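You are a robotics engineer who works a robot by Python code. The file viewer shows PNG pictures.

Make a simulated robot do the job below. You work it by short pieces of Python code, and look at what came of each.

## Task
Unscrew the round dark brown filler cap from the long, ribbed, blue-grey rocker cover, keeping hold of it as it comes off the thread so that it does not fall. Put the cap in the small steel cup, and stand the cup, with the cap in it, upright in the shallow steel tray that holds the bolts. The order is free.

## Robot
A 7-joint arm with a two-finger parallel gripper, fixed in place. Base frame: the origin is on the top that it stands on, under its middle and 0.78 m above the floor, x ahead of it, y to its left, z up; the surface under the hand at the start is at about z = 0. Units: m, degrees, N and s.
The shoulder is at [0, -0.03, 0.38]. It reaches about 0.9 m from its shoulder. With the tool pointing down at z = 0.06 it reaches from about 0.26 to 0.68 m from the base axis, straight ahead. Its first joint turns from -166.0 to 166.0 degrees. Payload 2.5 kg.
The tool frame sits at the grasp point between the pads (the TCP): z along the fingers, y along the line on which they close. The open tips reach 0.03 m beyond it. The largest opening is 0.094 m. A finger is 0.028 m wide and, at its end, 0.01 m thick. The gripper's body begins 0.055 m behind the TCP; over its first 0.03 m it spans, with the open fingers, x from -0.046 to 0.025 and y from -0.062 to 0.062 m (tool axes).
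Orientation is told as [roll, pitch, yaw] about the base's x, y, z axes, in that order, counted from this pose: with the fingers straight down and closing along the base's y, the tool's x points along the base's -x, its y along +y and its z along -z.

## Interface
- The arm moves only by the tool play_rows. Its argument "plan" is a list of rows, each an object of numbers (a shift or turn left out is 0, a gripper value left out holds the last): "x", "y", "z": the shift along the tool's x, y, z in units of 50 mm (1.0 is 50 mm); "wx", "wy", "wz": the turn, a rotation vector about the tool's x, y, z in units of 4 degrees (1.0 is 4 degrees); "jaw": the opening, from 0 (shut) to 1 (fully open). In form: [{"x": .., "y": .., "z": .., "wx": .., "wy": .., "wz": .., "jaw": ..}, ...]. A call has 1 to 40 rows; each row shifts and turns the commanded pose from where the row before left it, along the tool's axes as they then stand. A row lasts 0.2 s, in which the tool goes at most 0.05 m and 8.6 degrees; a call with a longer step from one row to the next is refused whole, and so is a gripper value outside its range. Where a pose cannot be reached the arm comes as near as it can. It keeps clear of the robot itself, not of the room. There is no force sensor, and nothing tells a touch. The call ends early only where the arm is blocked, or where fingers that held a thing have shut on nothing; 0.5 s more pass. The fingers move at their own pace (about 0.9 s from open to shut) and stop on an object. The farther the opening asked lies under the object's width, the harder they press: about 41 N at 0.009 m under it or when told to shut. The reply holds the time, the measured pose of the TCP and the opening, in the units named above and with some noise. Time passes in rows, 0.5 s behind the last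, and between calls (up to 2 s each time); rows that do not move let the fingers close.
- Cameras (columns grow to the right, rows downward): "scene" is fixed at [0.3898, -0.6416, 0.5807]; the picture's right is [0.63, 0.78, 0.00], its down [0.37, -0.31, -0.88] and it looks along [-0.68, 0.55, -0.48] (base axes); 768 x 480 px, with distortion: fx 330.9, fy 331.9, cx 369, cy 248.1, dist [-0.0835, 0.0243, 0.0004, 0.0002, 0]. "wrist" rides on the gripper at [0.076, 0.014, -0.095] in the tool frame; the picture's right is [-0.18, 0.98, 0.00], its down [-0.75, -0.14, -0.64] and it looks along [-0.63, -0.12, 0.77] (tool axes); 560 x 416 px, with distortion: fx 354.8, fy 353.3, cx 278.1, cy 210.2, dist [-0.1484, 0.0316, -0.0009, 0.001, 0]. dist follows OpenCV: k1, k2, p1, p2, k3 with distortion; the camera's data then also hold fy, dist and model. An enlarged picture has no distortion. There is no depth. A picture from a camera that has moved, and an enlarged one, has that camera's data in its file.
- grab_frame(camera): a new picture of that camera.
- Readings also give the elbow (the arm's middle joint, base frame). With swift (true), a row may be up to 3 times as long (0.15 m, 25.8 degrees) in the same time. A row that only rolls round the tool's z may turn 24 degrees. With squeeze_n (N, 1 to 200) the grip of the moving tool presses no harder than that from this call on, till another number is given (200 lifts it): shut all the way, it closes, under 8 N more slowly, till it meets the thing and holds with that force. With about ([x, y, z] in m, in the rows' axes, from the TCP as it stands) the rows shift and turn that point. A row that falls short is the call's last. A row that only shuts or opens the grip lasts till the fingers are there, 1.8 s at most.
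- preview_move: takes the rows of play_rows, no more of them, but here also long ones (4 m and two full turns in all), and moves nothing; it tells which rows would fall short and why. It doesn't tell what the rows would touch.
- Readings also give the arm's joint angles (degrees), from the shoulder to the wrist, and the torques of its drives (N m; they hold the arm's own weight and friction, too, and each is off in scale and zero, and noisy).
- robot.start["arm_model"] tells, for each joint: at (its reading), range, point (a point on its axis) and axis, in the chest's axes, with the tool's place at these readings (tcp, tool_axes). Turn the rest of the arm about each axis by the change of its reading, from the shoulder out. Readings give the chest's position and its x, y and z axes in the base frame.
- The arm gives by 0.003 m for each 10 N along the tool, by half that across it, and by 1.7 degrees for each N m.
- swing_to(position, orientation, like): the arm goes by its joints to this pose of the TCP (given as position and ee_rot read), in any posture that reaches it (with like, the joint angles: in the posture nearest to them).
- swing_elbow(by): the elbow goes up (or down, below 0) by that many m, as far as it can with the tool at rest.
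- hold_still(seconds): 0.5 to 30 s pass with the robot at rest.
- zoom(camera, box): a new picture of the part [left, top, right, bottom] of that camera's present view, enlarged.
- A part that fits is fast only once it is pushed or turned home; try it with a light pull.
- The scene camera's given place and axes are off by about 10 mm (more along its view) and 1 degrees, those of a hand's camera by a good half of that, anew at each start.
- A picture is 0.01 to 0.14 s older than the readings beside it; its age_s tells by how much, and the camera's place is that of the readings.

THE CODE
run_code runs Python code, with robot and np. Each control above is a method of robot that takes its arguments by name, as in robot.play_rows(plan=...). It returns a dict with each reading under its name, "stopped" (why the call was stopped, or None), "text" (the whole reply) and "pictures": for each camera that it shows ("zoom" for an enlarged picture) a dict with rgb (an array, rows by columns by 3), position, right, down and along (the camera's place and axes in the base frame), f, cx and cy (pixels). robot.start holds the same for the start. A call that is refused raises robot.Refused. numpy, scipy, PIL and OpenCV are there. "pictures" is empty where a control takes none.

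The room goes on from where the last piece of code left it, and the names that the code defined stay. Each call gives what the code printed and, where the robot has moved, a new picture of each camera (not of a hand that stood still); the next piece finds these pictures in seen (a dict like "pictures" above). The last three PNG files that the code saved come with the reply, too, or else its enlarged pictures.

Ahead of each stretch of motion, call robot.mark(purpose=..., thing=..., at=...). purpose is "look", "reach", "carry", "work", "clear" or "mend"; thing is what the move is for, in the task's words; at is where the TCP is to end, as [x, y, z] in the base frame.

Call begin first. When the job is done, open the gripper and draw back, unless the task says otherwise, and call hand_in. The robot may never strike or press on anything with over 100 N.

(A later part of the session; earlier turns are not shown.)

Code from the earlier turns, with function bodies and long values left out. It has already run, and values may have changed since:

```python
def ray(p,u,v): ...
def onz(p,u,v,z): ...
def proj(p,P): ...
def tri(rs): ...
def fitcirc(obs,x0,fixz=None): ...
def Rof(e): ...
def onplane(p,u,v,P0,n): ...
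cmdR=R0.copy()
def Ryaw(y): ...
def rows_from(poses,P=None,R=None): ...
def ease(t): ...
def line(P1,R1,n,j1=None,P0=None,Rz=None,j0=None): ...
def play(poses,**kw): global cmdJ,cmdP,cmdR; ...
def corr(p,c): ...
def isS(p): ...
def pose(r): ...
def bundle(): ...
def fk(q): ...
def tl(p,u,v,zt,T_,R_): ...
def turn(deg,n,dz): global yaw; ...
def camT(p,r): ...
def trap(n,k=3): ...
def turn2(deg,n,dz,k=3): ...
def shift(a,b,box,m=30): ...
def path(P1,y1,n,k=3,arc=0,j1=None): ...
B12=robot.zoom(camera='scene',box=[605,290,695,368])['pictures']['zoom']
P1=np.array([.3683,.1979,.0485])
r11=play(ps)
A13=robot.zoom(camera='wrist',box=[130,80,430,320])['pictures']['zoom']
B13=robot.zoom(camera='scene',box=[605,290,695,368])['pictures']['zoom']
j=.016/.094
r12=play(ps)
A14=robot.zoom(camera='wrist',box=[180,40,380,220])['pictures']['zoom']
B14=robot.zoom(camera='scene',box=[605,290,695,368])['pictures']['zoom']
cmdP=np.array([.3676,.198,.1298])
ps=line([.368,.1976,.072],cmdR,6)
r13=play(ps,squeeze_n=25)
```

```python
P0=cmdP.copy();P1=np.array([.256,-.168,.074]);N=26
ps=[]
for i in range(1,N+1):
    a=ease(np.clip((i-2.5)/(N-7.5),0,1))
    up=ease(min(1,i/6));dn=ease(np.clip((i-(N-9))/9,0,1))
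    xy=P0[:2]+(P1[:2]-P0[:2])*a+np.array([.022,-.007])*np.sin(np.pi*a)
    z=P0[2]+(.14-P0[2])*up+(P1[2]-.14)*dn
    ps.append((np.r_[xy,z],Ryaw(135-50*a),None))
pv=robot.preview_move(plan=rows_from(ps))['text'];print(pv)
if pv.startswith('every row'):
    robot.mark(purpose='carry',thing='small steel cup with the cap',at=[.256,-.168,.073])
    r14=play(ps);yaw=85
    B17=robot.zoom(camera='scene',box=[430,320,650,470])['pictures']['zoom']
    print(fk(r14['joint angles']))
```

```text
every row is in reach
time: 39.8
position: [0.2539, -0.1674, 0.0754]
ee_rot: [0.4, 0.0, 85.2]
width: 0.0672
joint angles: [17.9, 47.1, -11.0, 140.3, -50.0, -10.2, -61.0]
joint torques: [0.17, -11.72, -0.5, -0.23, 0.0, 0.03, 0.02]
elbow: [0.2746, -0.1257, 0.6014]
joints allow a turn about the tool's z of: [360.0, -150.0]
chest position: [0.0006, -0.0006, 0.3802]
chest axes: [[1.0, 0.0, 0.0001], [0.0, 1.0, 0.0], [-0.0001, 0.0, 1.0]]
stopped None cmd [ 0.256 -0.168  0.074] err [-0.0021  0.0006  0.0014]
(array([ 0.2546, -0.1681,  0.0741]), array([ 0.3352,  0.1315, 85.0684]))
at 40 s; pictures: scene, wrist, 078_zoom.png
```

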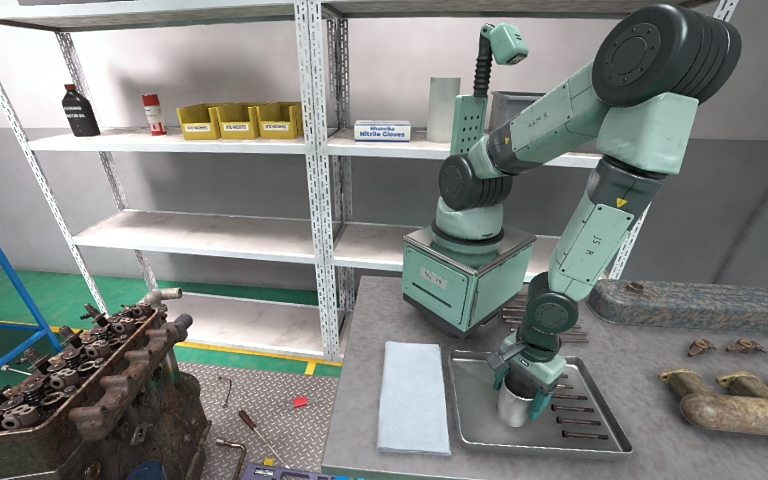

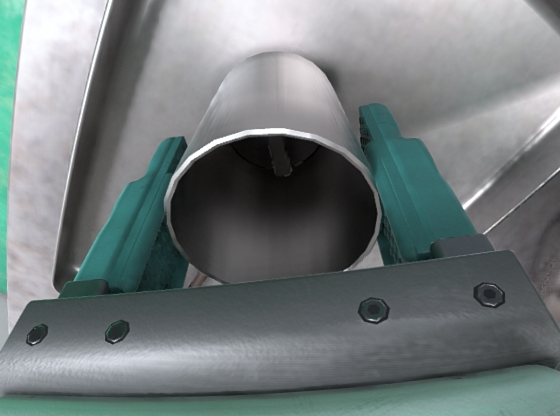

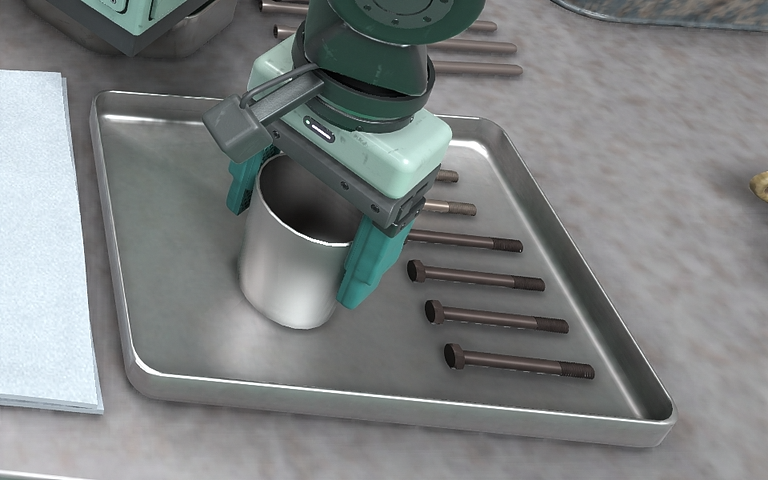

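```python
robot.mark(purpose='clear',thing='small steel cup with the cap',at=[.256,-.168,.21])
ps=[(cmdP.copy(),cmdR,1.0)]+line([.256,-.168,.21],cmdR,8)
pv=robot.preview_move(plan=rows_from(ps))['text'];print(pv)
if pv.startswith('every row'):
    r15=play(ps)
    B18=robot.zoom(camera='scene',box=[420,270,768,480])['pictures']['zoom']
    A18=robot.zoom(camera='wrist',box=[190,0,370,140])['pictures']['zoom']
    B19=robot.zoom(camera='scene',box=[470,355,570,440])['pictures']['zoom']
```

```text
every row is in reach
time: 42.7
position: [0.2568, -0.1686, 0.2078]
ee_rot: [0.4, -0.1, 85.2]
width: 0.0939
joint angles: [58.9, 23.5, 34.4, 142.9, -37.6, 21.9, -76.2]
joint torques: [-0.13, -10.19, 1.85, -2.67, 0.12, 0.09, 0.02]
elbow: [0.1074, -0.1663, 0.703]
joints allow a turn about the tool's z of: [350.0, -130.0]
chest position: [0.0006, -0.0006, 0.3802]
chest axes: [[1.0, 0.0, 0.0], [0.0, 1.0, 0.0], [0.0, 0.0, 1.0]]
stopped None cmd [ 0.256 -0.168  0.21 ] err [ 0.0008 -0.0006 -0.0022]
at 43 s; pictures: scene, wrist, 082_zoom.png, 083_zoom.png, 084_zoom.png
```

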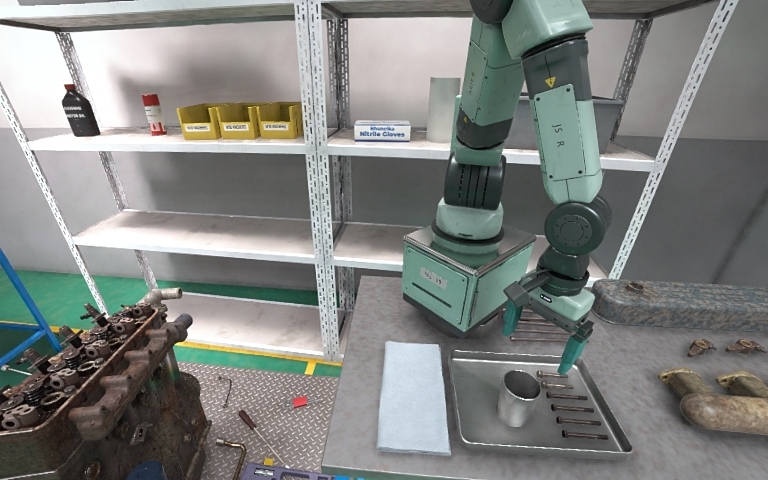

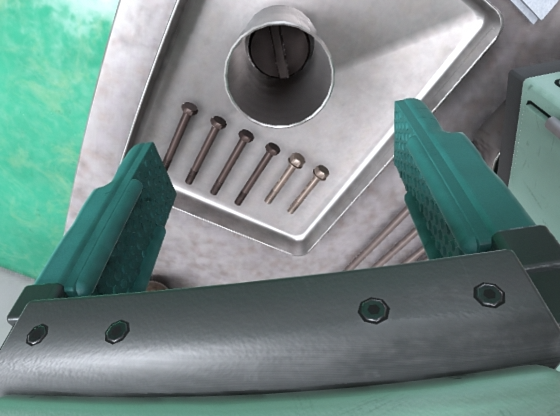

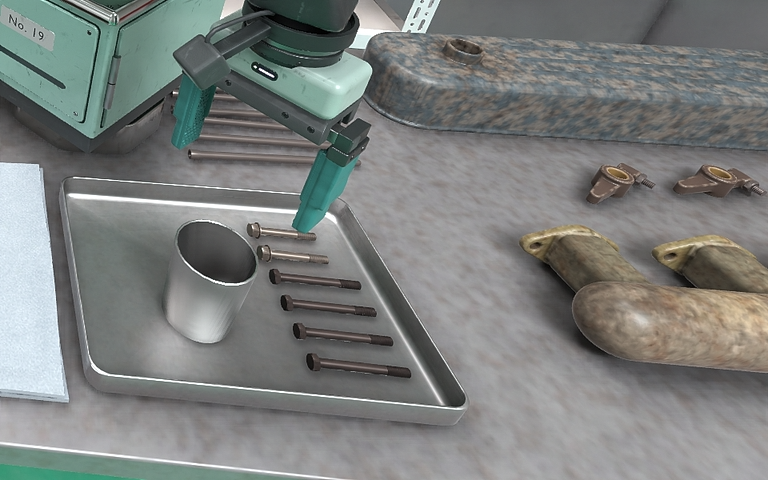

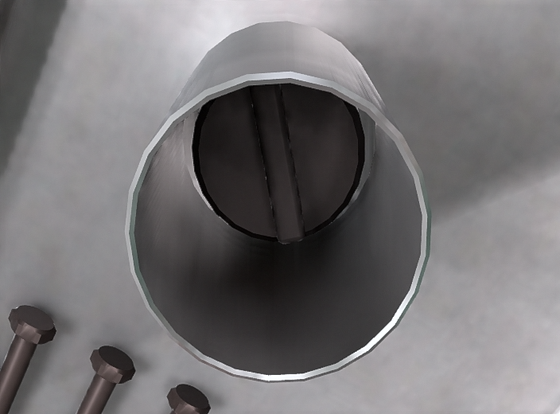

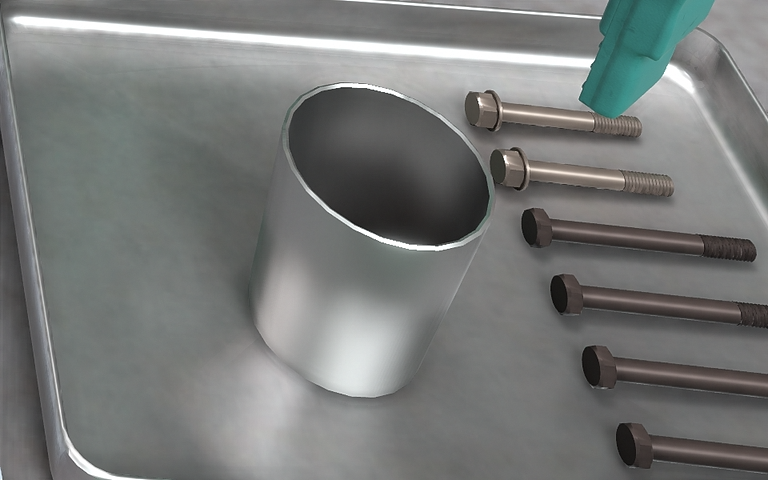

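Request:
hand_in()

```text
Handed in.
```

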